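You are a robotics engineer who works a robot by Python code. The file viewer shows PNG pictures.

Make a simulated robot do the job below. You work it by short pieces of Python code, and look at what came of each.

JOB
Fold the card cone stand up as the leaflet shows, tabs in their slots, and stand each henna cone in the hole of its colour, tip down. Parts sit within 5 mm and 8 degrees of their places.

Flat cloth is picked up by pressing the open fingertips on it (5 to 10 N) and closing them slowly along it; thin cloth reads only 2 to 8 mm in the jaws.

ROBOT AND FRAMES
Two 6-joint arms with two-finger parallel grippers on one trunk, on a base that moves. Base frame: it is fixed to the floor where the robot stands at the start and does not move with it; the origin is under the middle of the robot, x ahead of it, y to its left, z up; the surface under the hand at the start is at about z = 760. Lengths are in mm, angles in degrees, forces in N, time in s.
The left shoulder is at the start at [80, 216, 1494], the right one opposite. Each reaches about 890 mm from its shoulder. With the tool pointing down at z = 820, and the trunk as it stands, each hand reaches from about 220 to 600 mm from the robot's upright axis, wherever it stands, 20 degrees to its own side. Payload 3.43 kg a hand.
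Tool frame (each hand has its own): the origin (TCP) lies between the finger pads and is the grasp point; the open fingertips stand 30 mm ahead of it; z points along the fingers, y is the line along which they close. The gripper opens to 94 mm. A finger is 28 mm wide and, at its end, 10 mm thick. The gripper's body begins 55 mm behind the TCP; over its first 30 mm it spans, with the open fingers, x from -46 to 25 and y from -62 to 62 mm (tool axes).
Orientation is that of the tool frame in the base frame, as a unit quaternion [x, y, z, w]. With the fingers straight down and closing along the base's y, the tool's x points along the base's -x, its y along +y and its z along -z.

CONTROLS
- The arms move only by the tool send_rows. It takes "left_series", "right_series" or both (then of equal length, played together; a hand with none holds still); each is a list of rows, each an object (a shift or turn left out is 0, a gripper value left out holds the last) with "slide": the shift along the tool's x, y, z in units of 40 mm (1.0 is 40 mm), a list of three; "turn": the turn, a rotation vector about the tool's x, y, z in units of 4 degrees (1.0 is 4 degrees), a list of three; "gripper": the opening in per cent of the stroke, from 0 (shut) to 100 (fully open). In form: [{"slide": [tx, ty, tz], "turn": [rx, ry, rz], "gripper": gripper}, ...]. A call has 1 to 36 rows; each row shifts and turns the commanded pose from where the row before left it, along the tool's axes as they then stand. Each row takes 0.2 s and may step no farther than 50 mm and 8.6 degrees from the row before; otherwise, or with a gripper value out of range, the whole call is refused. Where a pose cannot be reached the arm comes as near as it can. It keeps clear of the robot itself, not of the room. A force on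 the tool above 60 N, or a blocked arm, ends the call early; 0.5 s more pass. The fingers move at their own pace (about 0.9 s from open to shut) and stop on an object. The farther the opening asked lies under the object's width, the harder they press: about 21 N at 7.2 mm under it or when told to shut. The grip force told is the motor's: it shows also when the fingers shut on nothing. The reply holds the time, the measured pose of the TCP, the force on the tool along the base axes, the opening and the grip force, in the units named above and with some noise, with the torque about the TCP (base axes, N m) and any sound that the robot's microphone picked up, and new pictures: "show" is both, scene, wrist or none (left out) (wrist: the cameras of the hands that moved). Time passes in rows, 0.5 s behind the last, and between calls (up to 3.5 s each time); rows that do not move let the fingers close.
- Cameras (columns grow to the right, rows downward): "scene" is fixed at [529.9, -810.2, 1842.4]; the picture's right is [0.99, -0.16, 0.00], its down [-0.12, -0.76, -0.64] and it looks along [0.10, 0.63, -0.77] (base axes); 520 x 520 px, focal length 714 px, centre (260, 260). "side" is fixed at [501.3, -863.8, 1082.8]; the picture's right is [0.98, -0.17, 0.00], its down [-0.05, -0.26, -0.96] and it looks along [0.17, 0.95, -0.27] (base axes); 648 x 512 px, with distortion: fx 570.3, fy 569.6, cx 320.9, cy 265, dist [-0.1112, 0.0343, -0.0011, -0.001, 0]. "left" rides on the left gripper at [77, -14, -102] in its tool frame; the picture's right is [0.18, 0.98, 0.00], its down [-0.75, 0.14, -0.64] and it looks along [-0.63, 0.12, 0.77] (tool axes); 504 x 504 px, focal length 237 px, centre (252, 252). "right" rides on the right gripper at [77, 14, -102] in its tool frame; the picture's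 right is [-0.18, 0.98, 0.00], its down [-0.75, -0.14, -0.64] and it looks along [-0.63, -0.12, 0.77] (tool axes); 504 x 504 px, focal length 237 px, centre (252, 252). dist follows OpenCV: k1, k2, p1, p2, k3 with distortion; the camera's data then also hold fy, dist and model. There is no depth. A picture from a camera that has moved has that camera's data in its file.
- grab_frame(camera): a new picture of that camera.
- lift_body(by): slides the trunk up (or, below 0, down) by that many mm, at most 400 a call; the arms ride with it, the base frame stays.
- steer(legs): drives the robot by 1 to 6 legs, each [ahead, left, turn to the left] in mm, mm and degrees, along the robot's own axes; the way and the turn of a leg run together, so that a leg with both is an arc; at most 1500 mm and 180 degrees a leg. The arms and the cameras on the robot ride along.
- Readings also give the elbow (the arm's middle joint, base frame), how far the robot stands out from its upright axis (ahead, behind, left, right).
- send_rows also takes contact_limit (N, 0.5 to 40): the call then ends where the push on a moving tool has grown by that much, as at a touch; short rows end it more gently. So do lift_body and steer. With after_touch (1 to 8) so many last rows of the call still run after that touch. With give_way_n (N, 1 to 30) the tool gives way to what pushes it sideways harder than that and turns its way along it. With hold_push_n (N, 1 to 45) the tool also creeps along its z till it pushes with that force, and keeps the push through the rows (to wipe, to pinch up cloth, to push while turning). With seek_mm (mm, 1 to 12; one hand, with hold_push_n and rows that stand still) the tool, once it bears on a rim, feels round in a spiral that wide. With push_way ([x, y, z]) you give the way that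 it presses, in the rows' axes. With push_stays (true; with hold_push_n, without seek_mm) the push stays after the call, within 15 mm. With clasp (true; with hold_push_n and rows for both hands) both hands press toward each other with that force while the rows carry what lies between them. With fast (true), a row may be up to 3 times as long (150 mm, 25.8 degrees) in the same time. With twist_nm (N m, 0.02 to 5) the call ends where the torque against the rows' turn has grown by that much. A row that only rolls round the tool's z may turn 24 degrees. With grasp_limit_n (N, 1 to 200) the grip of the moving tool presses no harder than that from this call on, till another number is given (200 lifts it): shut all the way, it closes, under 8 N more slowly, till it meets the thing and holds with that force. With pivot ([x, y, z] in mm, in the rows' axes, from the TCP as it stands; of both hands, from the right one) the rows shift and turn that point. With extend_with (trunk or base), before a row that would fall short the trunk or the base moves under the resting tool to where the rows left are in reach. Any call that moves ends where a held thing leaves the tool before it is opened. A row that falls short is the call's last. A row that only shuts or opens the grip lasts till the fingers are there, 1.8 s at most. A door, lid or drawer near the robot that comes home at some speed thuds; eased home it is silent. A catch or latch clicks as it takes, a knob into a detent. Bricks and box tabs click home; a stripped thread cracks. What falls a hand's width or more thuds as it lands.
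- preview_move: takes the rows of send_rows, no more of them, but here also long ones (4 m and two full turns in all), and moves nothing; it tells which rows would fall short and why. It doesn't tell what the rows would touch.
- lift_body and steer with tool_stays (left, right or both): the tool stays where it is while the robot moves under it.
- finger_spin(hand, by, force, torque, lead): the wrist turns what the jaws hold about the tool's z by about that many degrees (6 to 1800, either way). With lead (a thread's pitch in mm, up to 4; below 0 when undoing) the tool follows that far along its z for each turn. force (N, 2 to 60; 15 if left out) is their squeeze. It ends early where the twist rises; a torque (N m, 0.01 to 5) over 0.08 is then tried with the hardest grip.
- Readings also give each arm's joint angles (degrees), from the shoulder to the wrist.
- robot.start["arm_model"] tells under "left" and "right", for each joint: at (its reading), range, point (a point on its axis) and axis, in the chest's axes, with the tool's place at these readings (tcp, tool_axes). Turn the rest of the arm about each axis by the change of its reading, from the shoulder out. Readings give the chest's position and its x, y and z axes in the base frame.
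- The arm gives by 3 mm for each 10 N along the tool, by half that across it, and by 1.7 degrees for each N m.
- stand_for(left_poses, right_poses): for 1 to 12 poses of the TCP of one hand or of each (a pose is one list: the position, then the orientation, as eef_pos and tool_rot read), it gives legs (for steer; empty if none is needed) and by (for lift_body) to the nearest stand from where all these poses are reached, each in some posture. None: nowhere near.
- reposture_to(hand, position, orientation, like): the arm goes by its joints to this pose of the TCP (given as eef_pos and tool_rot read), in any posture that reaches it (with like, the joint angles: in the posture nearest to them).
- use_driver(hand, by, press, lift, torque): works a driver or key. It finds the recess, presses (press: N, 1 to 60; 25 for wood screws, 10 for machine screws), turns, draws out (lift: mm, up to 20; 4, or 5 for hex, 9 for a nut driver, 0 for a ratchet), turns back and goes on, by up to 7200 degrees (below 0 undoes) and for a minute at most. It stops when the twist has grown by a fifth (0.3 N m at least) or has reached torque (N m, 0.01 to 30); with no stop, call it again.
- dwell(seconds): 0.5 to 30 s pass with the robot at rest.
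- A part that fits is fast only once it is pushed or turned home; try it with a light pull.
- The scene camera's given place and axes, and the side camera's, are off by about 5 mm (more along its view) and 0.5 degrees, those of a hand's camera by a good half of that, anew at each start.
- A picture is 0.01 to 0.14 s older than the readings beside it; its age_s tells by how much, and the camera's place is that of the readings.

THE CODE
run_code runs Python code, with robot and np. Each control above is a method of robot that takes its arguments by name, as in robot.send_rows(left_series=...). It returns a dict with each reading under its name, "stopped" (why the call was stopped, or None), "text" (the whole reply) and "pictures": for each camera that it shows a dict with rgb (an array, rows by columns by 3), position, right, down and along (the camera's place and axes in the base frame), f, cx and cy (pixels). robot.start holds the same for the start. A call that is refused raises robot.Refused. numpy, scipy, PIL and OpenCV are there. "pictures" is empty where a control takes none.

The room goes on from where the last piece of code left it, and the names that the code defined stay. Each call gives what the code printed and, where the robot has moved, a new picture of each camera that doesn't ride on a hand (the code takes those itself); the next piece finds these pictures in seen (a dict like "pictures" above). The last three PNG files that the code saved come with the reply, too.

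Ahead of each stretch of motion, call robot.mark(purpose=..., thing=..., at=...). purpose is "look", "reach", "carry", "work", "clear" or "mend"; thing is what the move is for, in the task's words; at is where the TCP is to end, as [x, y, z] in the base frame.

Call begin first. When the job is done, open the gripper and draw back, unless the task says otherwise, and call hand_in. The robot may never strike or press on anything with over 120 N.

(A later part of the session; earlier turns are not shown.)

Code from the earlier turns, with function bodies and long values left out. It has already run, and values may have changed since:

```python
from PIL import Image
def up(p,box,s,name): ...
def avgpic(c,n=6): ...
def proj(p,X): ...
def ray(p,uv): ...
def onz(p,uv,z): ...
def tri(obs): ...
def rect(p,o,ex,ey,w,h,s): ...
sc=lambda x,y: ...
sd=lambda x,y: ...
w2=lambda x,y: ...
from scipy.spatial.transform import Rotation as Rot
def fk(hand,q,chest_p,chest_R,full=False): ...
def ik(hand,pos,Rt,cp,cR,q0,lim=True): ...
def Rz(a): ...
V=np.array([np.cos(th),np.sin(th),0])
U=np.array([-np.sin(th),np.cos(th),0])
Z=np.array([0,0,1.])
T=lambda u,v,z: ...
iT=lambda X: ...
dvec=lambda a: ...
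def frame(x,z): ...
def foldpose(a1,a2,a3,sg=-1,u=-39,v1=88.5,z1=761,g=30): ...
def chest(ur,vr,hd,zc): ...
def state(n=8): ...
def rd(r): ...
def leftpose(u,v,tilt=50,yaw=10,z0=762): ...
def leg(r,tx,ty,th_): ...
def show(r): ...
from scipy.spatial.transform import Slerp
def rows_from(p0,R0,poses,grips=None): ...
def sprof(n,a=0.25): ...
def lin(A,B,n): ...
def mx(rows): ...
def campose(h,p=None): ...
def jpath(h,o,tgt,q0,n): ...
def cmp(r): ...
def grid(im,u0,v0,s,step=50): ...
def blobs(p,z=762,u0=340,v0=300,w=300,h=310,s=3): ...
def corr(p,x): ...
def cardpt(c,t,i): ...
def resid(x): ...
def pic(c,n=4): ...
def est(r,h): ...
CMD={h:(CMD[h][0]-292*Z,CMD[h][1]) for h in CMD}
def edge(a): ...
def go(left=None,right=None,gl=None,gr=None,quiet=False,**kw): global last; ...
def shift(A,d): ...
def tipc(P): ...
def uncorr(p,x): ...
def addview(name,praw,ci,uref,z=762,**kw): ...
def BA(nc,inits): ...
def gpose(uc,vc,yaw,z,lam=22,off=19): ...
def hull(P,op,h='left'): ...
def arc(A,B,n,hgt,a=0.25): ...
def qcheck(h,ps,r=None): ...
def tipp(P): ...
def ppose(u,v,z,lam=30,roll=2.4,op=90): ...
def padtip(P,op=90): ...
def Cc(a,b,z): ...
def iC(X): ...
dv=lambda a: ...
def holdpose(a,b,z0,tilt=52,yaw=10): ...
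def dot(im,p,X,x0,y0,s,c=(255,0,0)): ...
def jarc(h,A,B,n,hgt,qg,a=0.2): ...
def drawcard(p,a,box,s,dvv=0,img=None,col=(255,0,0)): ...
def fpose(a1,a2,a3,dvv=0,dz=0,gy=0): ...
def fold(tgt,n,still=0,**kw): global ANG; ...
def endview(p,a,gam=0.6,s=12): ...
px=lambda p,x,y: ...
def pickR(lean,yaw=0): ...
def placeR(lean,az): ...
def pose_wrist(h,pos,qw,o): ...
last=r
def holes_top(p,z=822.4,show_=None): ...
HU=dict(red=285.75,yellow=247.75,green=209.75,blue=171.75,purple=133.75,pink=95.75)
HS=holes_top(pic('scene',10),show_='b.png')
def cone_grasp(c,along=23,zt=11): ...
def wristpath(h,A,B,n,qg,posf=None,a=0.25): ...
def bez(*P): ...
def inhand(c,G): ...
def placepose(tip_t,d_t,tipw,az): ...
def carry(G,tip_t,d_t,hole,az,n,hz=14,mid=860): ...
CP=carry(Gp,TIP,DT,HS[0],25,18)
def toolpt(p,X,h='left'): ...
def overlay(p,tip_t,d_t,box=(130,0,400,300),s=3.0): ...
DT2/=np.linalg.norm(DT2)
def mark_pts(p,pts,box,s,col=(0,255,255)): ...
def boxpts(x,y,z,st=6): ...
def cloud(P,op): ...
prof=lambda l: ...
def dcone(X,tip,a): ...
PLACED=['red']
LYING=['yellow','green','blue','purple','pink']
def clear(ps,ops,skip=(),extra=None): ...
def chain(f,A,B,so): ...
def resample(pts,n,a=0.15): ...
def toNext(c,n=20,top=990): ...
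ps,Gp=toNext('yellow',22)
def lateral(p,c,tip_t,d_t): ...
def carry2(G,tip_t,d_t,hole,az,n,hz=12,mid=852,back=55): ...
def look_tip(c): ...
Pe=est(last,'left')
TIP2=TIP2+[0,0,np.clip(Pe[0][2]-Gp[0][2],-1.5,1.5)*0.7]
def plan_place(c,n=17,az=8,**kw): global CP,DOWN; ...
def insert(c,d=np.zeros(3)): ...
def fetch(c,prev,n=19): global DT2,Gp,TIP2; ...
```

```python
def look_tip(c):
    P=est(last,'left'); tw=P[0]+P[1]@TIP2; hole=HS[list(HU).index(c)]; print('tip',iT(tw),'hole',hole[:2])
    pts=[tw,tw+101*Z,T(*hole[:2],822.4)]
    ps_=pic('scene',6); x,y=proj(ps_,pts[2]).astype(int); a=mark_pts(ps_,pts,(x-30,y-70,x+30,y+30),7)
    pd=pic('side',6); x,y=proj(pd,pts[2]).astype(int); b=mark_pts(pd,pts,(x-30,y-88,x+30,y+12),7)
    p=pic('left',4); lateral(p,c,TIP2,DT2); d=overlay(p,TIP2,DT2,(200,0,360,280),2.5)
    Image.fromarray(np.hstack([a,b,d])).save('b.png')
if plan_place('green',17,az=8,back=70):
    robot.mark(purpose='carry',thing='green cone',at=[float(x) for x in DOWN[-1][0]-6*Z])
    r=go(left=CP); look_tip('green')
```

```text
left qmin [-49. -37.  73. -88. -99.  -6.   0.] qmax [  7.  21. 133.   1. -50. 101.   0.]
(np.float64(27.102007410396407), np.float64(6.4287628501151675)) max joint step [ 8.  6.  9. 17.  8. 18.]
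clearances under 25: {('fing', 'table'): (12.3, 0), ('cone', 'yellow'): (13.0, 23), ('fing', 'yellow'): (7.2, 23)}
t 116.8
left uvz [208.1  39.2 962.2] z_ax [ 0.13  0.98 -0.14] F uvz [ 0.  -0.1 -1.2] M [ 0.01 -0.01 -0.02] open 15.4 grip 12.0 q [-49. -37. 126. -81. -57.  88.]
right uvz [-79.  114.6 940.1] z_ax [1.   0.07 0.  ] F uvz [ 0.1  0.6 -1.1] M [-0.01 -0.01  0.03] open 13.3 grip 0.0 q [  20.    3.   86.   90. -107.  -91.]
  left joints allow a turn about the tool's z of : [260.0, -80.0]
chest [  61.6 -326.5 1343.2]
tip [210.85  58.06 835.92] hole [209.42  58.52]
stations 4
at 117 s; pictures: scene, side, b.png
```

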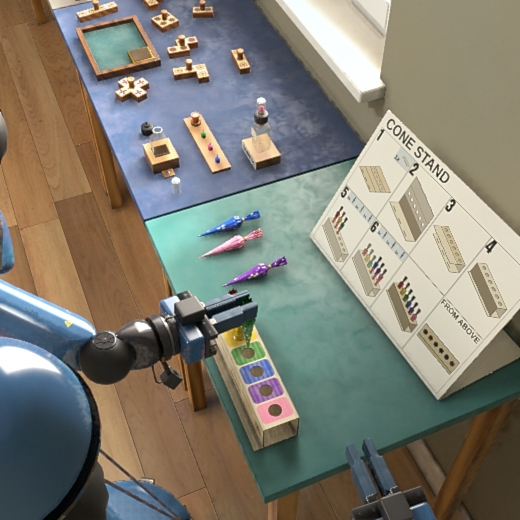

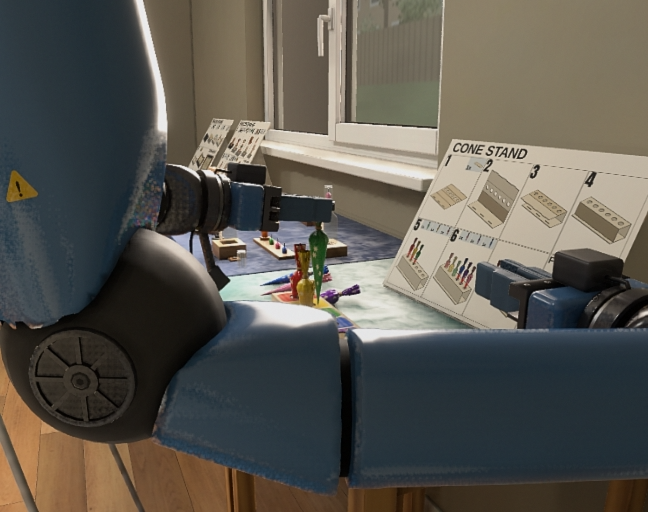

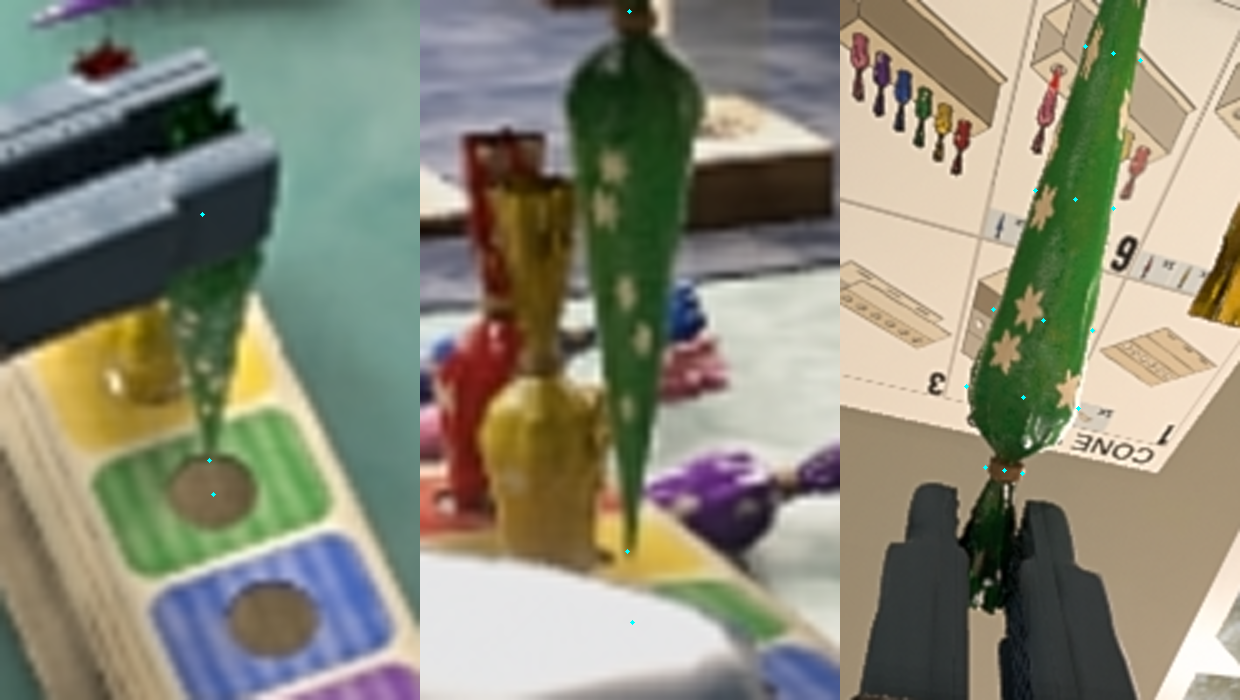

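```python
CMD['left']=shift(CMD['left'],1.0*U+0.5*Z)
if insert('green',-1.0*U-0.5*Z):
    fetch('blue','green',20)
```

```text
touch True [208.09  59.39 762.73] [0.4, -0.3, 1.2] 15.4
left qmin [ -49.  -38.   63.  -88. -104.  -32.    0.] qmax [ 30.  27. 138.  12. -36. 102.   0.]
clearances under 25: {('fing', 'yellow'): (7.2, 0), ('fing', 'green'): (1.9, 1), ('fing', 'blue'): (5.5, 19), ('fing', 'pink'): (13.9, 20), ('fing', 'table'): (8.2, 20)}
t 126.4
left uvz [534.  201.1 799.8] z_ax [ 0.  0. -1.] F uvz [-0.8  0.1  0.2] M [-0.01  0.01 -0.02] open 15.8 grip 12.3 q [ 30.  27.  64.  -0. -91. -32.]
right uvz [-78.8 114.8 940.1] z_ax [1.   0.07 0.  ] F uvz [ 0.9 -0.2  0.1] M [-0.01 -0.01  0.  ] open 13.3 grip 0.1 q [  20.    3.   86.   90. -107.  -91.]
  left_mean force : [-0.03, -0.11, -0.03]
  right_mean force : [0.13, -0.27, 0.14]
  left joints allow a turn about the tool's z of : [140.0, -200.0]
chest [  61.9 -326.4 1343.2]
off [-3.28  0.42  1.57]
stations 13
offsets [4.4 4.3 4.1 4.1 3.9 3.7 3.5 3.5 3.3 3.  3.  2.8 2.8] tip dy 6.2
[122.76   6.24  37.22] [0.99 0.05 0.14]
at 126 s; pictures: scene, side, c.png, a.png, b.png
```

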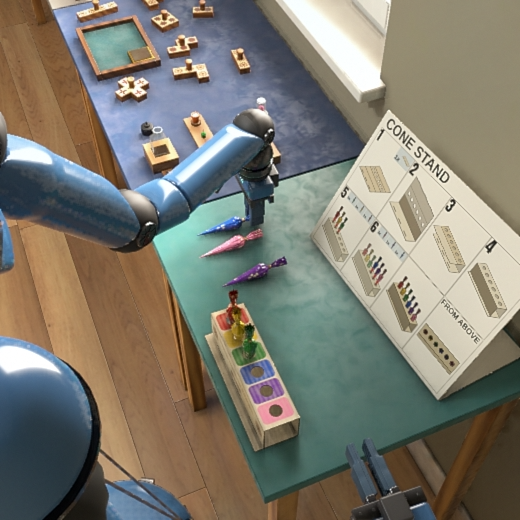

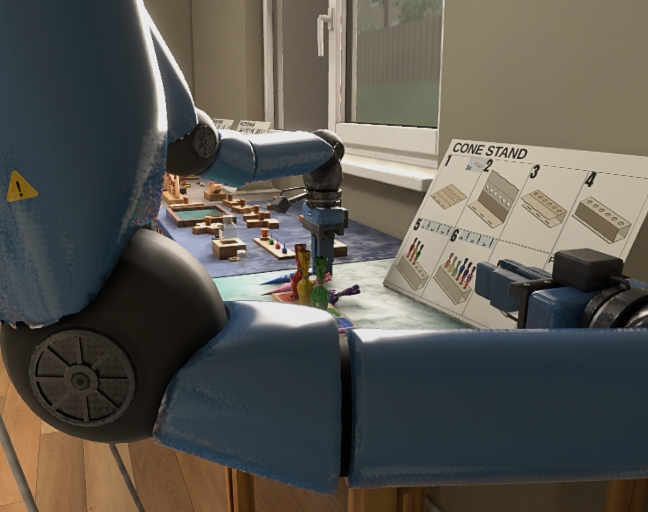

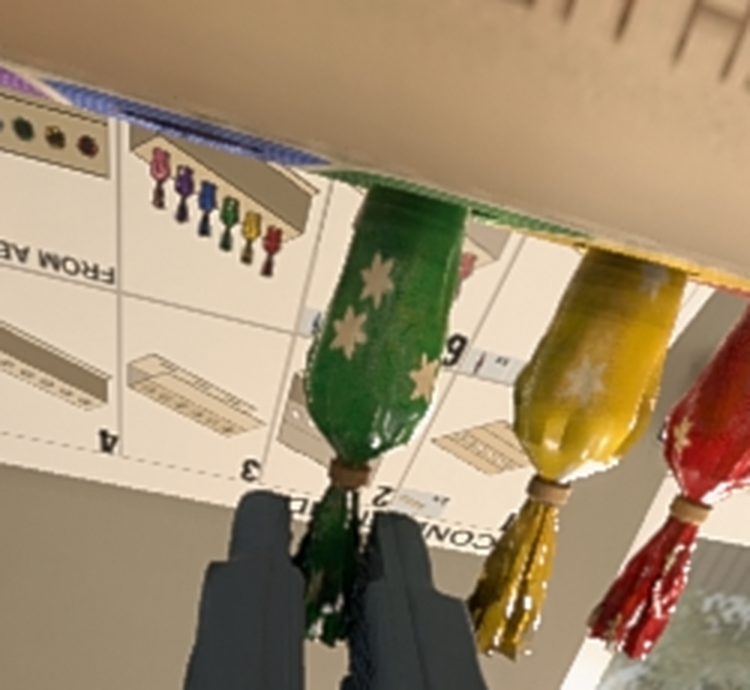

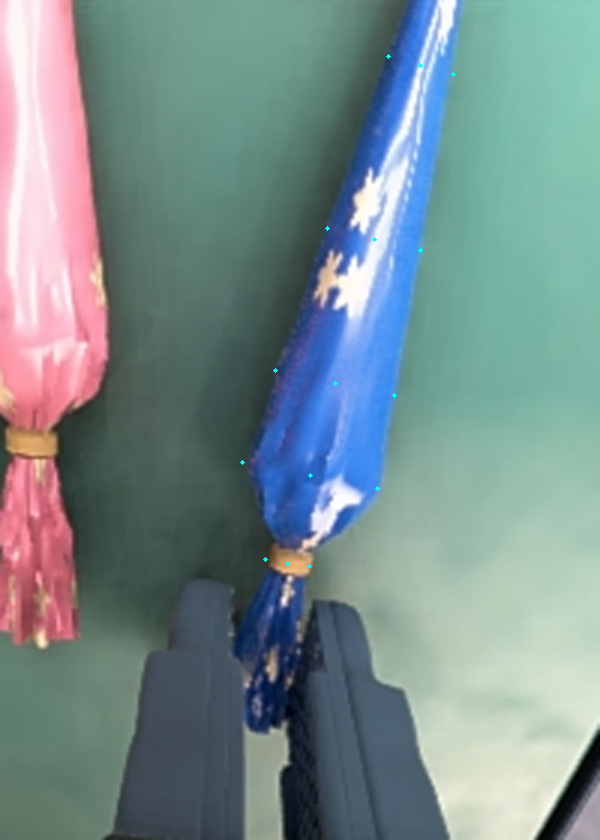

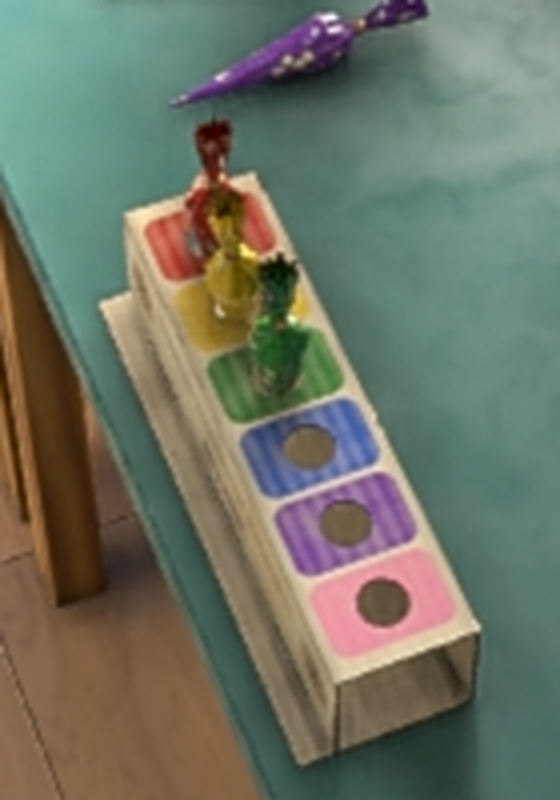

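```python
def resync(k=0.8):
    Pe=est(last,'left'); CMD['left']=(CMD['left'][0]+k*(Pe[0]-CMD['left'][0]),CMD['left'][1])
def reholes():
    H=holes_top(pic('scene',10))
    for i,c in enumerate(HU):
        if c not in PLACED and 320<H[i,2]<400: HS[i]=H[i]
    print(H.round(1).tolist())
reholes(); resync()
if plan_place('blue',19,az=8,back=70):
    robot.mark(purpose='carry',thing='blue cone',at=[float(x) for x in DOWN[-1][0]-6*Z])
    r=go(left=CP); look_tip('blue')
```

```text
[[287.1, 60.7, 311.4], [249.6, 54.4, 362.2], [211.5, 61.7, 376.1], [173.3, 58.0, 435.1], [133.3, 59.5, 367.7], [95.1, 59.7, 358.7]]
left qmin [-58. -31.  64. -85. -97. -32.   0.] qmax [ 30.  27. 133.   9. -57.  99.   0.]
(np.float64(45.03088861821599), np.float64(5.726097287206202)) max joint step [10.  6.  9. 15.  7. 15.]
clearances under 25: {('fing', 'pink'): (19.5, 0), ('fing', 'table'): (12.7, 0), ('cone', 'green'): (13.3, 25), ('fing', 'green'): (7.3, 25)}
t 130.6
left uvz [167.8  38.3 959.9] z_ax [ 0.14  0.98 -0.14] F uvz [-0.2 -0.4 -0.5] M [ 0.04  0.01 -0.01] open 15.8 grip 12.3 q [-58. -32. 124. -80. -67.  87.]
right uvz [-78.9 114.5 940.1] z_ax [1.   0.07 0.  ] F uvz [-0.5 -0.1  0.6] M [-0.03  0.03  0.  ] open 13.3 grip 0.1 q [  20.    3.   86.   90. -107.  -91.]
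  left joints allow a turn about the tool's z of : [260.0, -80.0]
chest [  61.7 -326.6 1343.2]
tip [171.13  57.03 833.85] hole [171.21  58.51]
stations 12
offsets [-0.2 -0.1 -0.1  0.1  1.8  0.1  0.2  0.3  0.2  0.2  0.3  0.3] tip dy 0.4
at 131 s; pictures: scene, side, b.png
```

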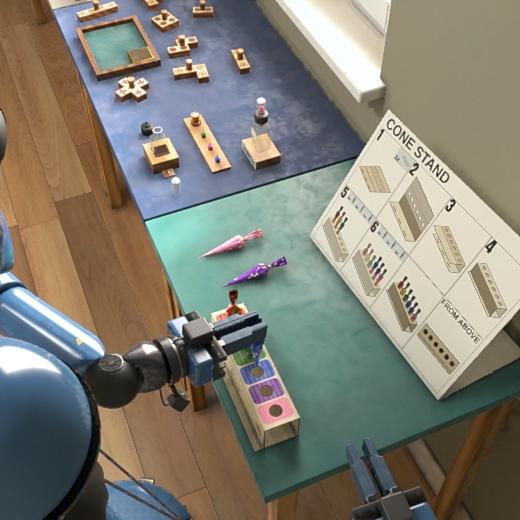

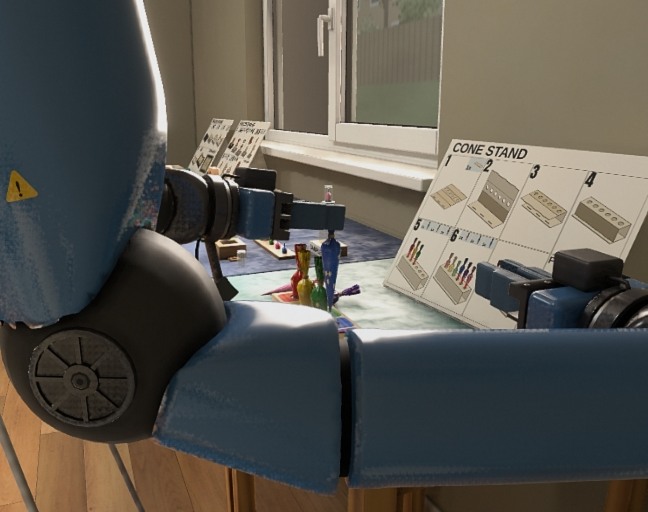

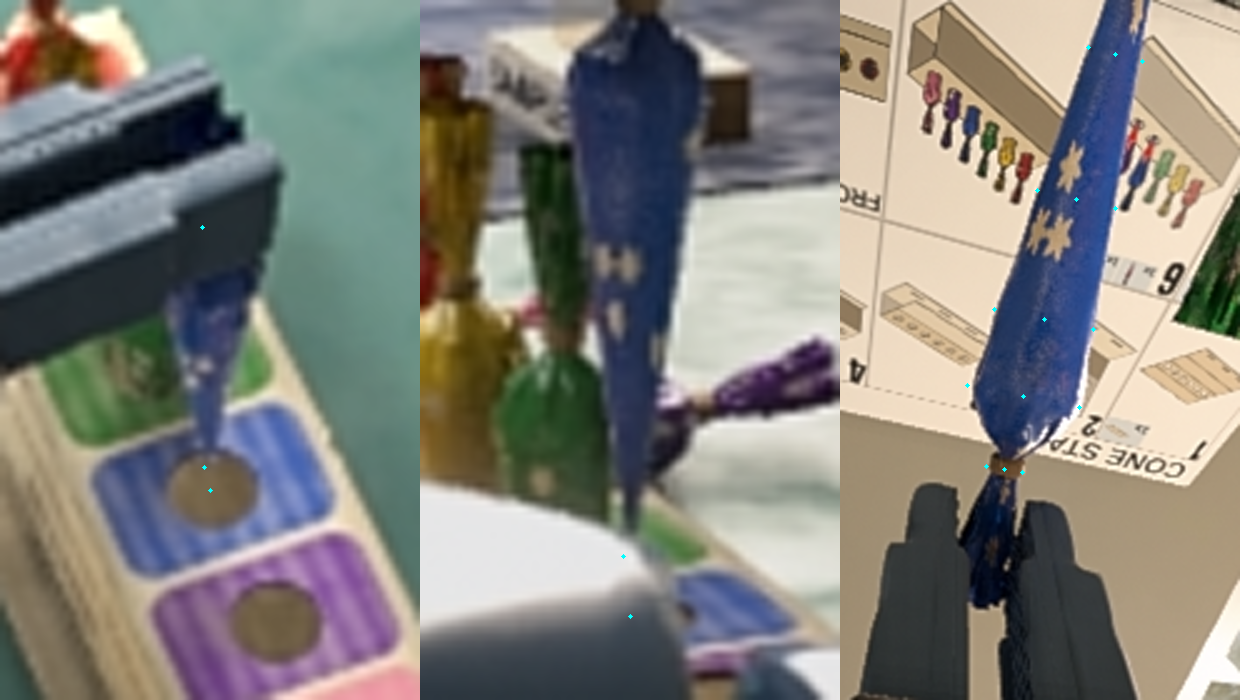

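```python
HS[3,:2]=[171.3,59.3]
if insert('blue',0.8*V):
    resync(0.7)
    fetch('purple','blue',19)
```

```text
touch True [171.93  58.71 762.83] [0.4, -0.7, 1.2] 15.8
left qmin [ -58.  -33.   78.  -86. -105.  -15.    0.] qmax [ 16.  18. 138.   3. -52. 100.   0.]
clearances under 25: {('fing', 'green'): (7.1, 0), ('fing', 'blue'): (1.5, 1), ('fing', 'purple'): (5.7, 19), ('fing', 'table'): (8.2, 19)}
t 140.4
left uvz [406.3 202.7 797.2] z_ax [ 0.01 -0.   -1.  ] F uvz [-0.6 -0.7  0.5] M [-0.05 -0.01 -0.03] open 15.4 grip 12.3 q [ 16.  18.  78.  -0. -96. -16.]
right uvz [-78.8 114.7 940.1] z_ax [1.   0.07 0.  ] F uvz [ 0.3 -0.2  0.1] M [ 0.01 -0.01  0.01] open 13.3 grip 0.1 q [  20.    3.   86.   90. -107.  -91.]
  left_mean force : [0.17, -0.07, 0.21]
  right_mean force : [-0.04, -0.19, 0.12]
  left joints allow a turn about the tool's z of : [150.0, -180.0]
chest [  61.8 -326.4 1343.2]
off [ 1.01  0.52 -0.01]
stations 10
offsets [-1.3 -1.2 -1.2 -1.1 -1.  -1.1 -0.1 -0.8 -0.2 -0.4] tip dy -1.5
[122.76  -1.48  36.47] [ 0.99 -0.01  0.14]
at 140 s; pictures: scene, side, c.png, a.png, b.png
```

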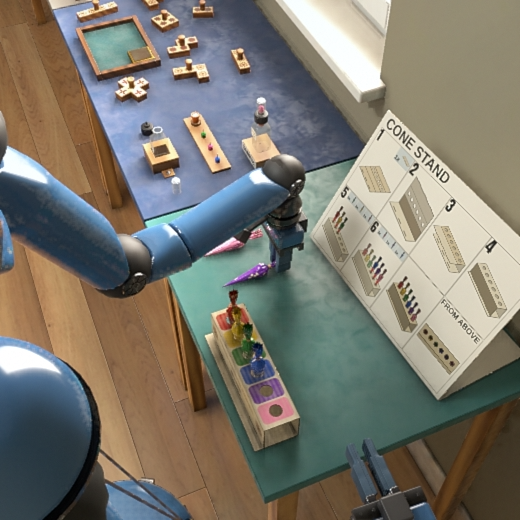

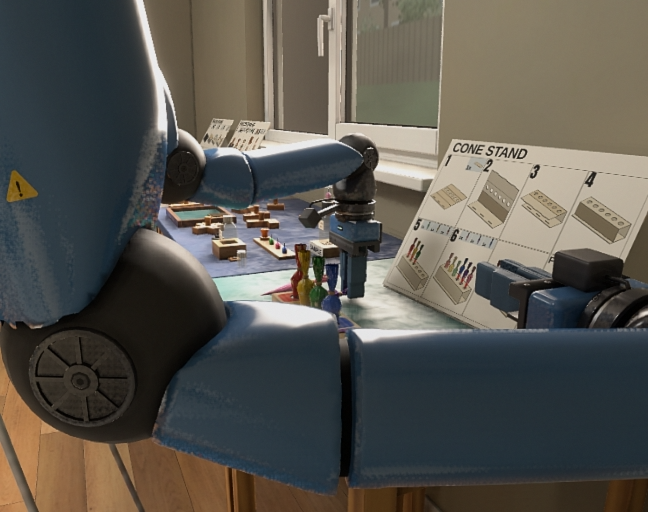

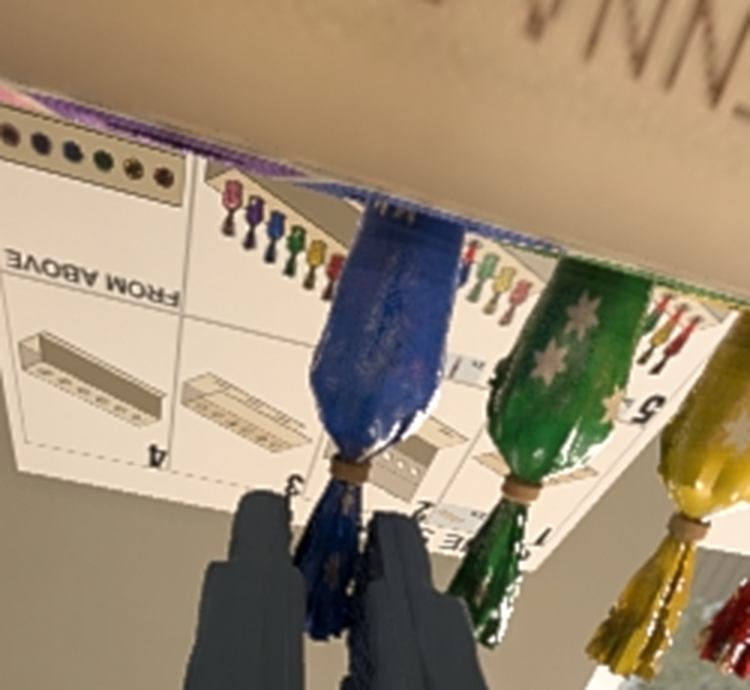

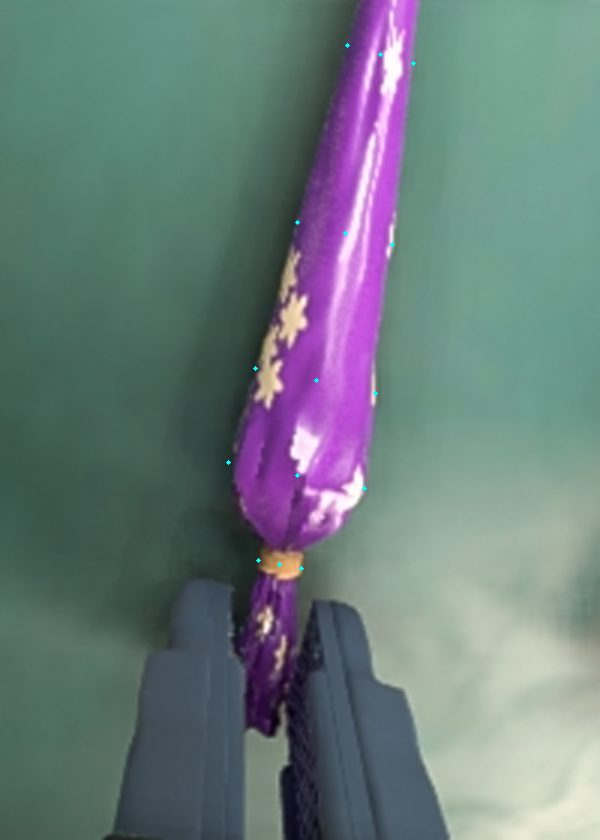

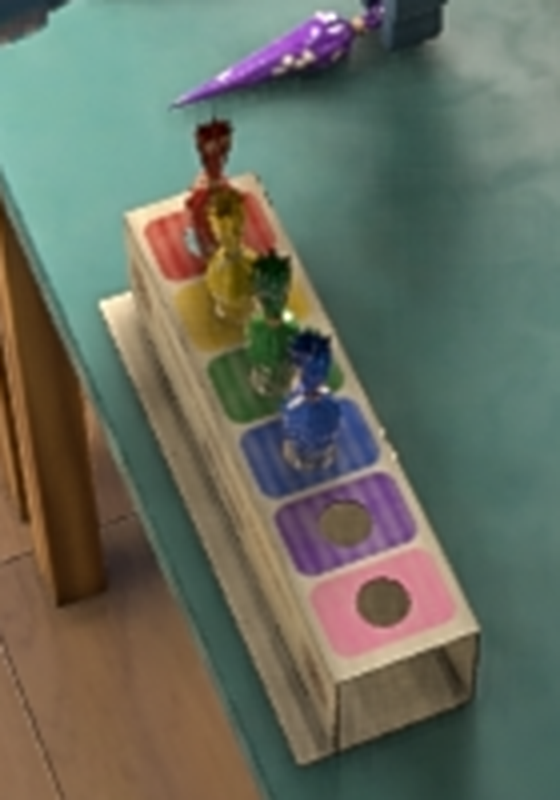

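```python
reholes(); resync(0.5)
if plan_place('purple',18,az=8,back=70):
    robot.mark(purpose='carry',thing='purple cone',at=[float(x) for x in DOWN[-1][0]-6*Z])
    r=go(left=CP); look_tip('purple')
```

```text
[[287.1, 60.5, 283.4], [248.3, 55.0, 399.1], [212.3, 59.1, 360.0], [171.1, 59.1, 365.1], [135.2, 58.2, 438.1], [95.2, 59.7, 365.2]]
left qmin [ -64.  -26.   78.  -84. -100.  -15.    0.] qmax [ 16.  18. 130.   2. -65.  94.   0.]
(np.float64(36.38572945865086), np.float64(6.017107408148701)) max joint step [ 9.  4.  8. 12.  6. 12.]
clearances under 25: {('fing', 'table'): (11.8, 0), ('cone', 'blue'): (13.1, 24), ('fing', 'blue'): (8.1, 24)}
t 144.3
left uvz [131.1  45.8 963.8] z_ax [ 0.13  0.98 -0.16] F uvz [ 0.8 -0.1 -0.2] M [ 0.01  0.04 -0.01] open 15.4 grip 12.5 q [-62. -26. 122. -78. -71.  79.]
right uvz [-78.9 114.6 940.1] z_ax [1.   0.07 0.  ] F uvz [0.4 0.6 0.4] M [-0.   -0.03  0.  ] open 13.3 grip 0.1 q [  20.    3.   86.   90. -107.  -91.]
  left hand out of reach, approached as far as the arm can : row 18 (row 18: the arm would meet the robot's body; short by 3.0 mm and 1.0 degrees)
  left joints allow a turn about the tool's z of : [250.0, -90.0]
chest [  61.7 -326.5 1343.2]
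tip [133.34  61.54 837.  ] hole [133.29  59.53]
stations 7
offsets [-0.2 -0.2 -0.1 -1.9 -0.2 -0.2 -0.1] tip dy -0.7
at 144 s; pictures: scene, side, b.png
```

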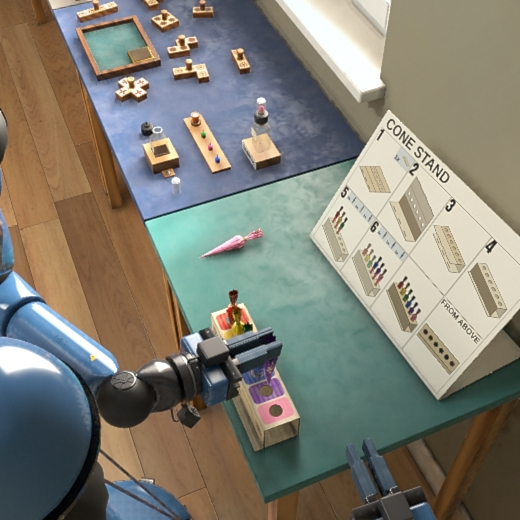

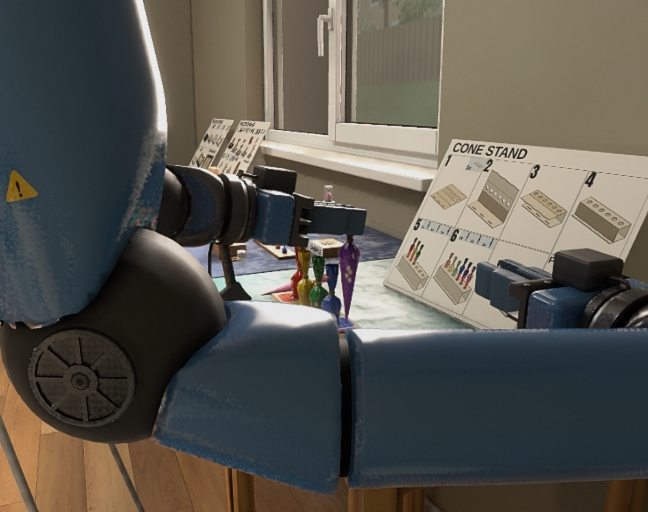

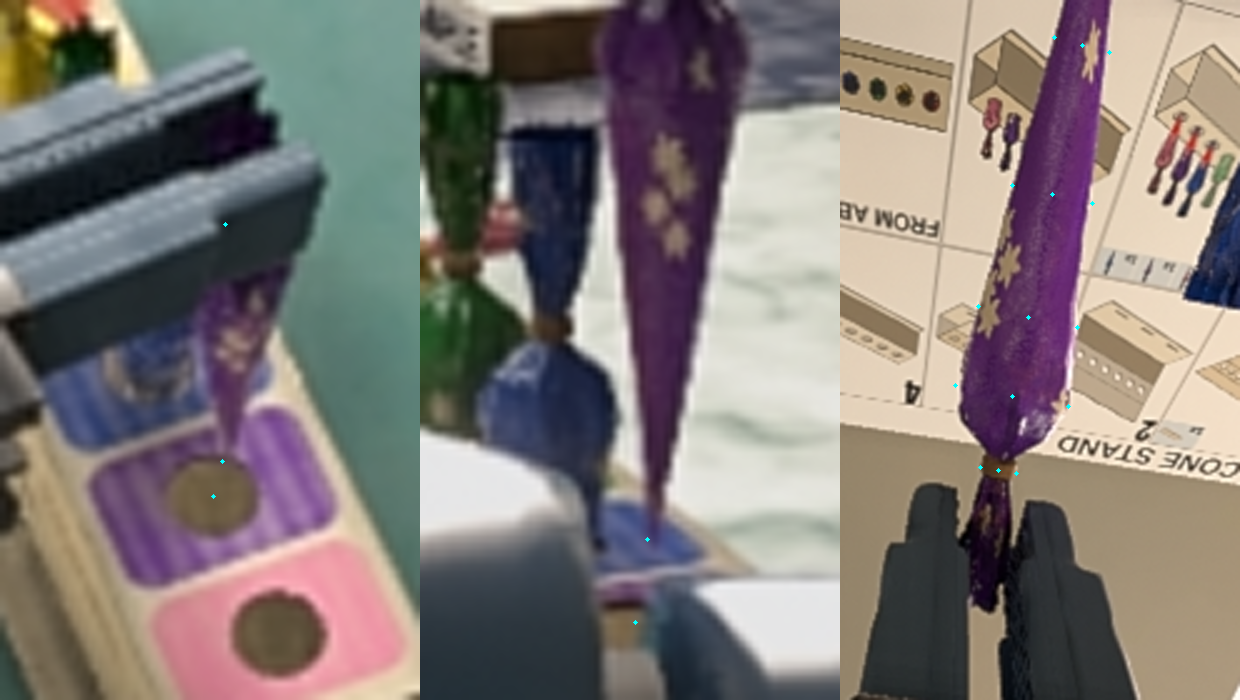

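```python
hole=HS[4]; Pn=placepose(TIP2,DT2,T(hole[0],hole[1],834.4),-6)
ps=lin(CMD['left'],Pn,4); dn=lin(Pn,shift(Pn,-73*Z),6)
qs=qcheck('left',ps+dn); clear(ps+dn,[16]*9+[22],skip=('purple',),extra=(TIP2,DT2))
t=robot.preview_move(left_series=rows_from(*CMD['left'],ps+dn))['text']; print(t)
if t.startswith('every'):
    r=go(left=ps); cmp(r); look_tip('purple')
```

```text
left qmin [-63. -34. 110. -89. -69.  81.   0.] qmax [-55. -27. 125. -78. -48.  97.   0.]
clearances under 25: {('cone', 'blue'): (13.1, 9), ('fing', 'blue'): (4.7, 9)}
every row is in reach
t 145.5
left uvz [135.2  45.3 962.6] z_ax [-0.11  0.98 -0.17] F uvz [-0.1  0.4  0.2] M [ 0.03 -0.   -0.01] open 15.4 grip 12.3 q [-53. -33. 126. -74. -48.  77.]
right uvz [-79.  114.5 940.2] z_ax [1.   0.07 0.  ] F uvz [0.4 0.2 0.4] M [0.01 0.   0.01] open 13.3 grip 0.2 q [  20.    3.   86.   90. -107.  -91.]
  left joints allow a turn about the tool's z of : [250.0, -90.0]
chest [  61.7 -326.7 1343.2]
left cmd [135.3  40.8 961.1] read [-0.1  4.4  1.5] cam [0.3 3.6 2.3] fk [0.3 4.  3.3] rot [ 0.23  1.45 -0.01]
right cmd [-78.6 114.2 940.1] read [-0.4  0.3  0.1] cam [ 0.1  0.3 -0.2] fk [-0.3 -0.8  0.9] rot [0.03 0.02 0.03]
tip [133.62  60.25 836.32] hole [133.29  59.53]
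stations 6
offsets [-0.3 -0.2 -0.  -0.1 -0.2 -0. ] tip dy -0.2
at 145 s; pictures: scene, side, b.png
```

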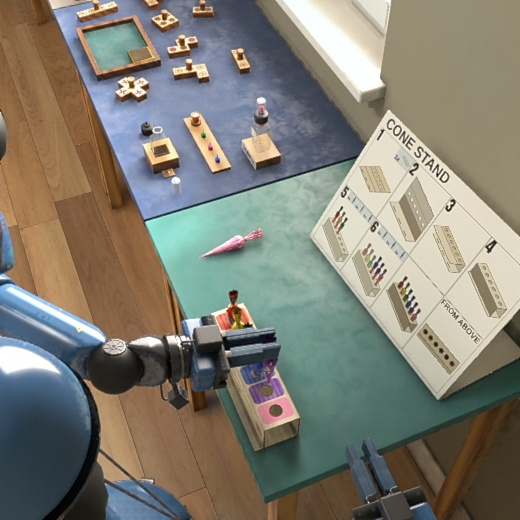

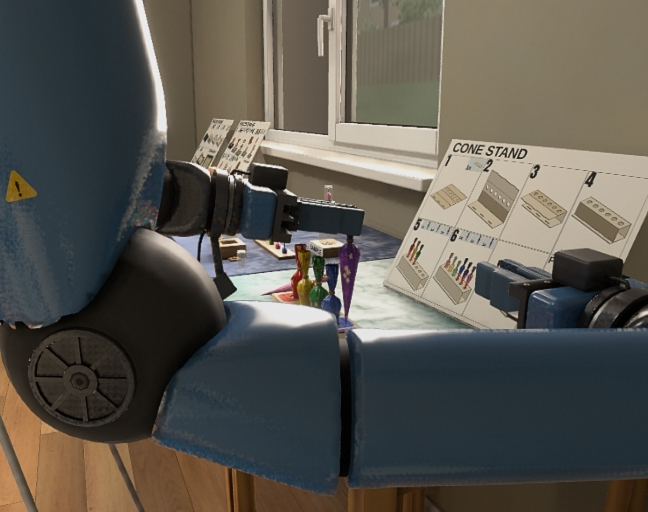

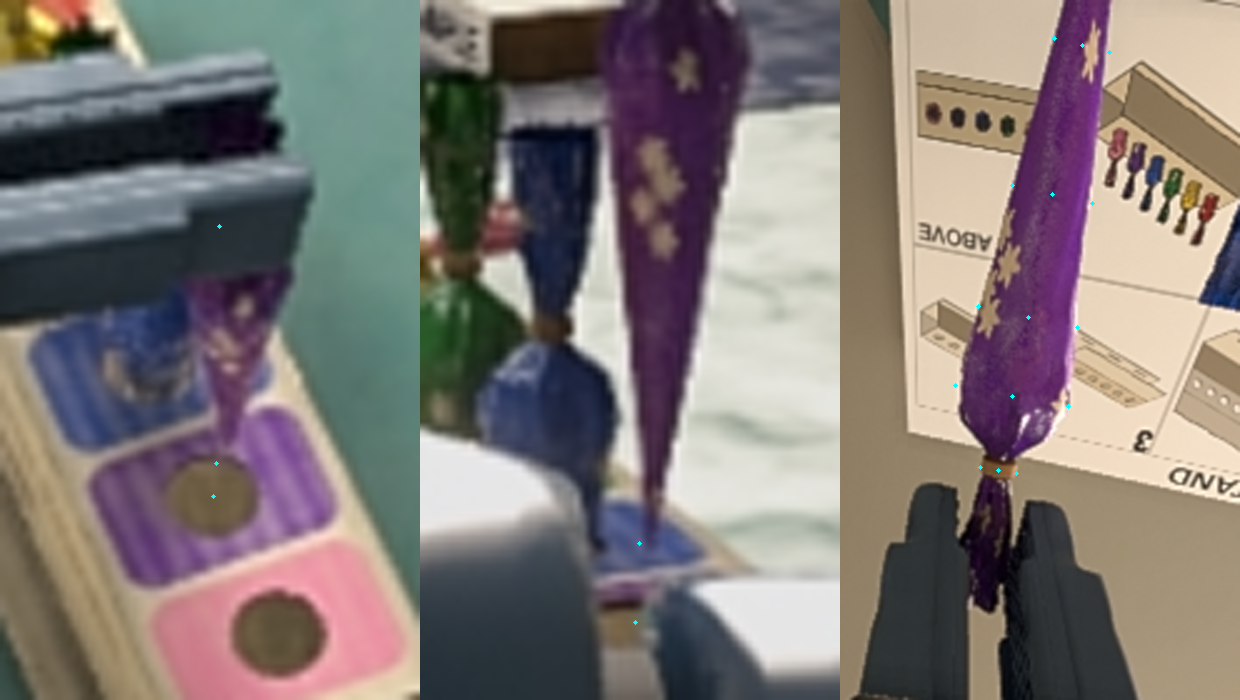

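```python
CMD['left']=est(last,'left'); TIP2=TIP2+[0,-0.4,1.5]
def insert2(c,az,d=np.zeros(3)):
    hole=HS[list(HU).index(c)]; A=CMD['left']
    B=placepose(TIP2,DT2,T(hole[0],hole[1],767.5)+d,az)
    sl=Slerp([0,1],Rot.from_matrix([A[1],B[1]])); t0=A[0]+A[1]@TIP2; t1=B[0]+B[1]@TIP2; ps=[]
    for s in sprof(7):
        k=min(1,s*2.2); Rr=sl(k).as_matrix(); t=np.r_[t0[:2]+(t1-t0)[:2]*k,t0[2]+(t1-t0)[2]*s]; ps.append((t-Rr@TIP2,Rr))
    clear(ps+[shift(B,-6*Z)],[16]*7+[22],skip=(c,),extra=(TIP2,DT2))
    t=robot.preview_move(left_series=rows_from(*A,ps+[shift(B,-9*Z)]))['text']; print(t)
    if not t.startswith('every'): return False
    go(left=ps,quiet=True)
    p=pic('left',3); up(p,(150,30,400,260),3,'c.png')
    r=go(left=[shift(B,-Z*k) for k in (2.5,4,5,6,7,8,9)],contact_limit=1.5,quiet=True)
    P=est(r,'left'); tz=iT(P[0]+P[1]@TIP2); print('touch',r['stopped'] is not None,tz,r['left_wrist_force'],r['left_opening'])
    CMD['left']=(T(*iT(B[0])[:2],CMD['left'][0][2]),B[1]); resync(0.7)
    ok=r['stopped'] is not None and 'changed by' in r['stopped'] and abs(tz[2]-762.3)<2.5
    if ok: PLACED.append(c); LYING.remove(c)
    return ok
if insert2('purple',-1):
    fetch('pink','purple',20)
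```

```text
clearances under 25: {('cone', 'blue'): (13.1, 7), ('fing', 'blue'): (7.8, 7)}
every row is in reach
touch True [133.15  60.3  763.02] [-0.7, -0.3, 0.6] 15.4
left qmin [ -59.  -35.   74.  -87. -107.  -25.    0.] qmax [ 26.  21. 139.   9. -43.  96.   0.]
clearances under 25: {('fing', 'blue'): (7.8, 0), ('fing', 'purple'): (1.9, 1), ('fing', 'pink'): (6.1, 20), ('fing', 'table'): (8.2, 20)}
t 155.5
left uvz [488.1 184.4 799.1] z_ax [-0.  0. -1.] F uvz [ 0.2 -0.2  0. ] M [ 0.02  0.01 -0.01] open 15.6 grip 12.5 q [ 26.  20.  75.   0. -95. -26.]
right uvz [-78.8 114.8 940.1] z_ax [1.   0.07 0.  ] F uvz [-0.4  0.5 -0.3] M [-0.01  0.04  0.02] open 13.3 grip 0.0 q [  20.    3.   86.   90. -107.  -91.]
  left_mean force : [-0.06, 0.08, -0.09]
  right_mean force : [0.01, -0.1, 0.0]
  left joints allow a turn about the tool's z of : [140.0, -190.0]
chest [  61.8 -326.4 1343.2]
off [-0.02 -1.67  1.65]
stations 6
offsets [2.  1.7 1.7 1.7 1.7 1.3] tip dy 3.7
[122.76   3.72  37.22] [0.99 0.03 0.14]
at 155 s; pictures: scene, side, c.png, a.png, b.png
```

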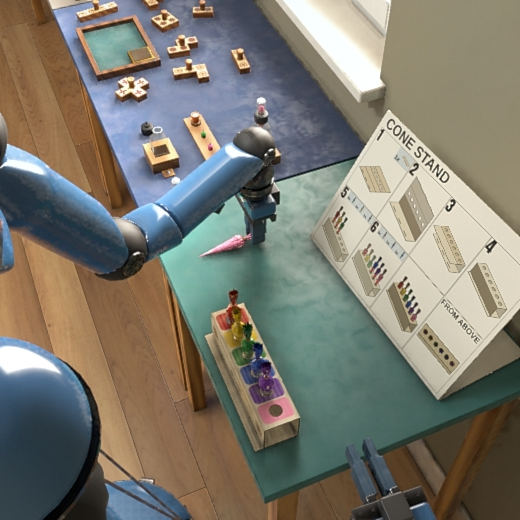

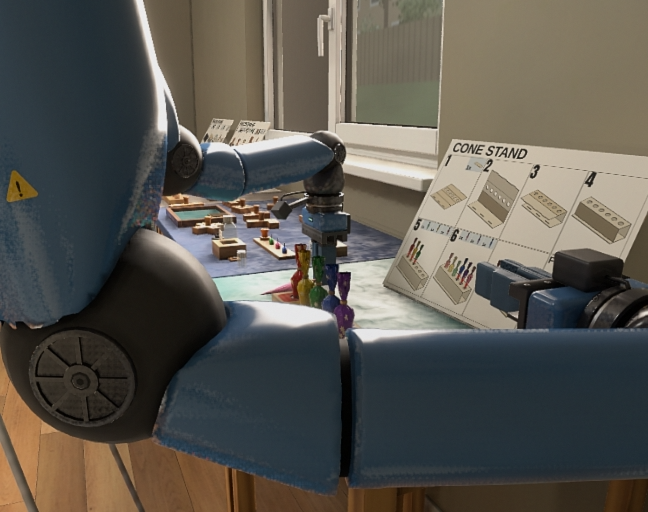

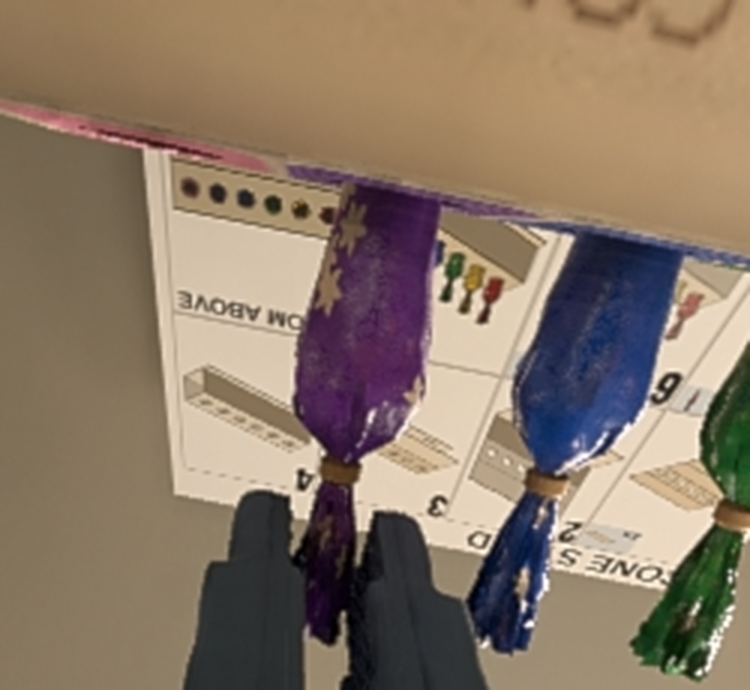

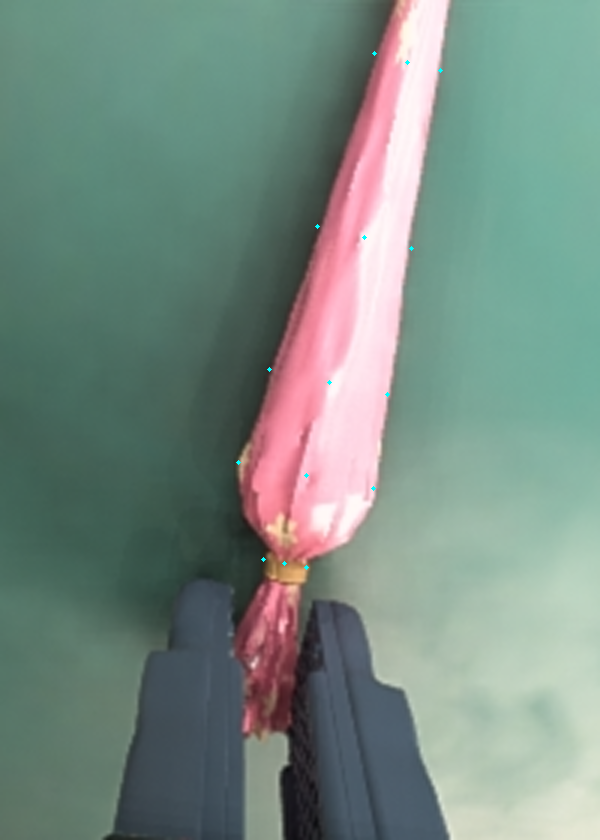

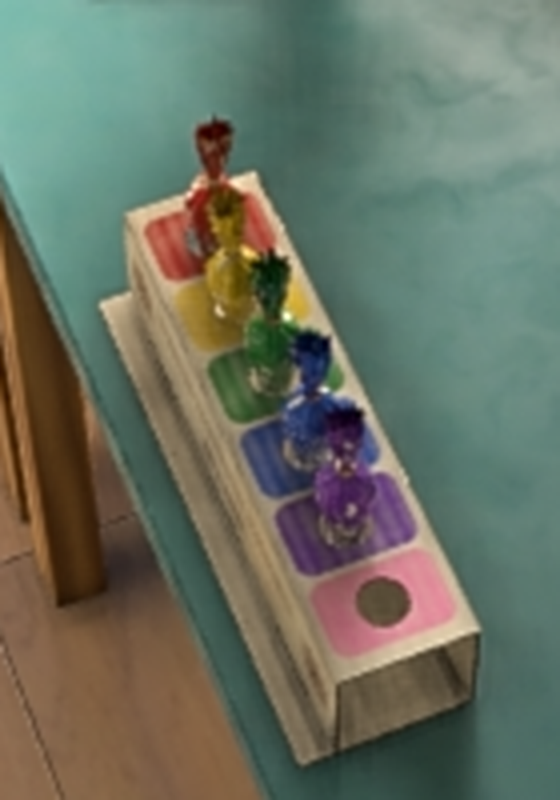

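```python
reholes(); resync(0.6); TIP2=TIP2+[-1.2,0,1.0]
for az in(0,-3,-6,-9):
    ok=plan_place('pink',20,az=az,back=70)
    t=robot.preview_move(left_series=rows_from(*CMD['left'],CP+DOWN+[shift(DOWN[-1],-8*Z)]))['text']; print(az,ok,t[:260])
    if ok and t.startswith('every'): break
AZ=az
```

```text
[[287.1, 60.6, 295.8], [248.6, 54.4, 411.7], [211.8, 56.3, 498.1], [172.3, 61.4, 345.9], [132.2, 55.4, 359.0], [96.5, 58.8, 412.1]]
left qmin [ -66.  -25.   75.  -84. -100.  -25.    0.] qmax [ 26.  20. 131.   8. -61.  95.   0.]
(np.float64(44.985805323005295), np.float64(5.385060272791976)) max joint step [10.  4.  7. 12.  6. 12.]
clearances under 25: {('fing', 'table'): (12.2, 0), ('cone', 'purple'): (13.1, 26), ('fing', 'purple'): (7.8, 26)}
0 True left hand would fall short: row 19, 22, 23, 24, 27 (row 19: the arm would meet the robot's body; short by 9.0 mm and 2.0 degrees; no clear posture reaches the last pose from here; it does with the base -71.0 mm ahead and 71.0 to the left; it does with the tool
left qmin [ -64.  -27.   75.  -85. -100.  -25.    0.] qmax [ 26.  20. 131.   9. -57.  96.   0.]
(np.float64(44.95407570368131), np.float64(5.385879827671527)) max joint step [10.  4.  7. 12.  6. 12.]
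clearances under 25: {('fing', 'table'): (12.2, 0), ('cone', 'purple'): (13.1, 26), ('fing', 'purple'): (6.9, 26)}
-3 True left hand would fall short: row 19, 22, 23, 24, 27 (row 19: the arm would meet the robot's body; short by 4.0 mm and 1.0 degrees; no clear posture reaches the last pose from here; it does with the base -71.0 mm ahead and 71.0 to the left; it does with the tool
left qmin [ -62.  -28.   75.  -86. -100.  -26.    0.] qmax [ 26.  20. 132.  10. -53.  96.   0.]
(np.float64(44.92242348920019), np.float64(5.392643607215116)) max joint step [ 9.  4.  7. 13.  7. 13.]
clearances under 25: {('fing', 'table'): (12.2, 0), ('cone', 'purple'): (13.1, 26), ('fing', 'purple'): (5.4, 26)}
-6 True every row is in reach
at 155 s; pictures: scene, side
```

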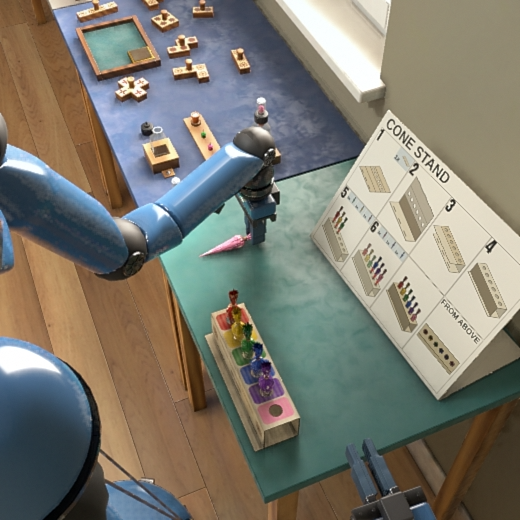

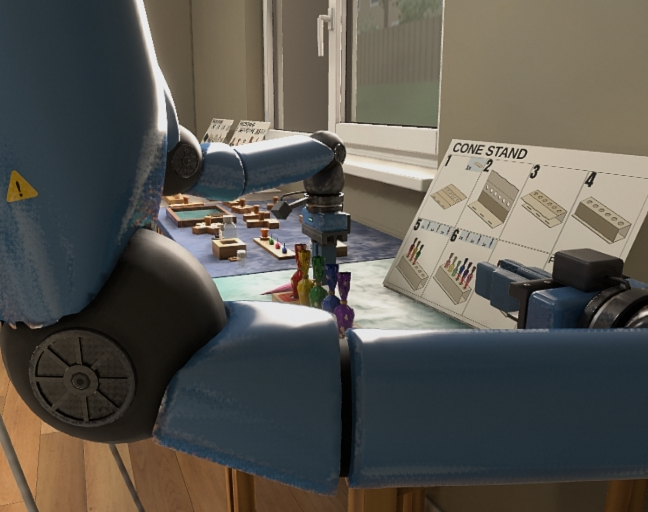

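```python
AZ=-7.5
if plan_place('pink',20,az=AZ,back=70):
    robot.mark(purpose='carry',thing='pink cone',at=[float(x) for x in DOWN[-1][0]-6*Z])
    r=go(left=CP); cmp(r); look_tip('pink')
```

```text
left qmin [ -61.  -29.   75.  -86. -100.  -26.    0.] qmax [ 26.  20. 132.  10. -51.  96.   0.]
(np.float64(44.90667342971711), np.float64(5.398248176713954)) max joint step [ 9.  4.  7. 13.  7. 13.]
clearances under 25: {('fing', 'table'): (12.2, 0), ('cone', 'purple'): (13.1, 26), ('fing', 'purple'): (4.7, 26)}
t 159.8
left uvz [ 97.8  40.6 959.1] z_ax [-0.13  0.98 -0.14] F uvz [-0.1  0.9 -0.3] M [0.01 0.02 0.04] open 15.6 grip 12.1 q [-61. -29. 122. -78. -54.  82.]
right uvz [-78.9 114.6 940.1] z_ax [1.   0.07 0.  ] F uvz [-0.1  0.1  0.4] M [ 0.    0.04 -0.03] open 13.3 grip 0.0 q [  20.    3.   86.   90. -107.  -91.]
  left joints allow a turn about the tool's z of : [250.0, -90.0]
chest [  61.7 -326.5 1343.2]
left cmd [ 97.9  39.2 960.2] read [-0.1  1.4 -1.1] cam [-1.3  0.4 -2.3] fk [ 0.9  0.6 -0.6] rot [-0.01  0.08  0.  ]
right cmd [-78.6 114.2 940.1] read [-0.3  0.5 -0. ] cam [ 0.1  0.4 -0.4] fk [-0.3 -0.6  0.8] rot [0.04 0.02 0.03]
tip [ 95.24  60.45 833.04] hole [95.2  59.74]
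stations 13
offsets [0.2 0.3 0.2 0.2 0.1 0.3 0.4 0.4 0.6 0.6 0.6 0.7 0.4] tip dy 0.6
at 160 s; pictures: scene, side, b.png
```

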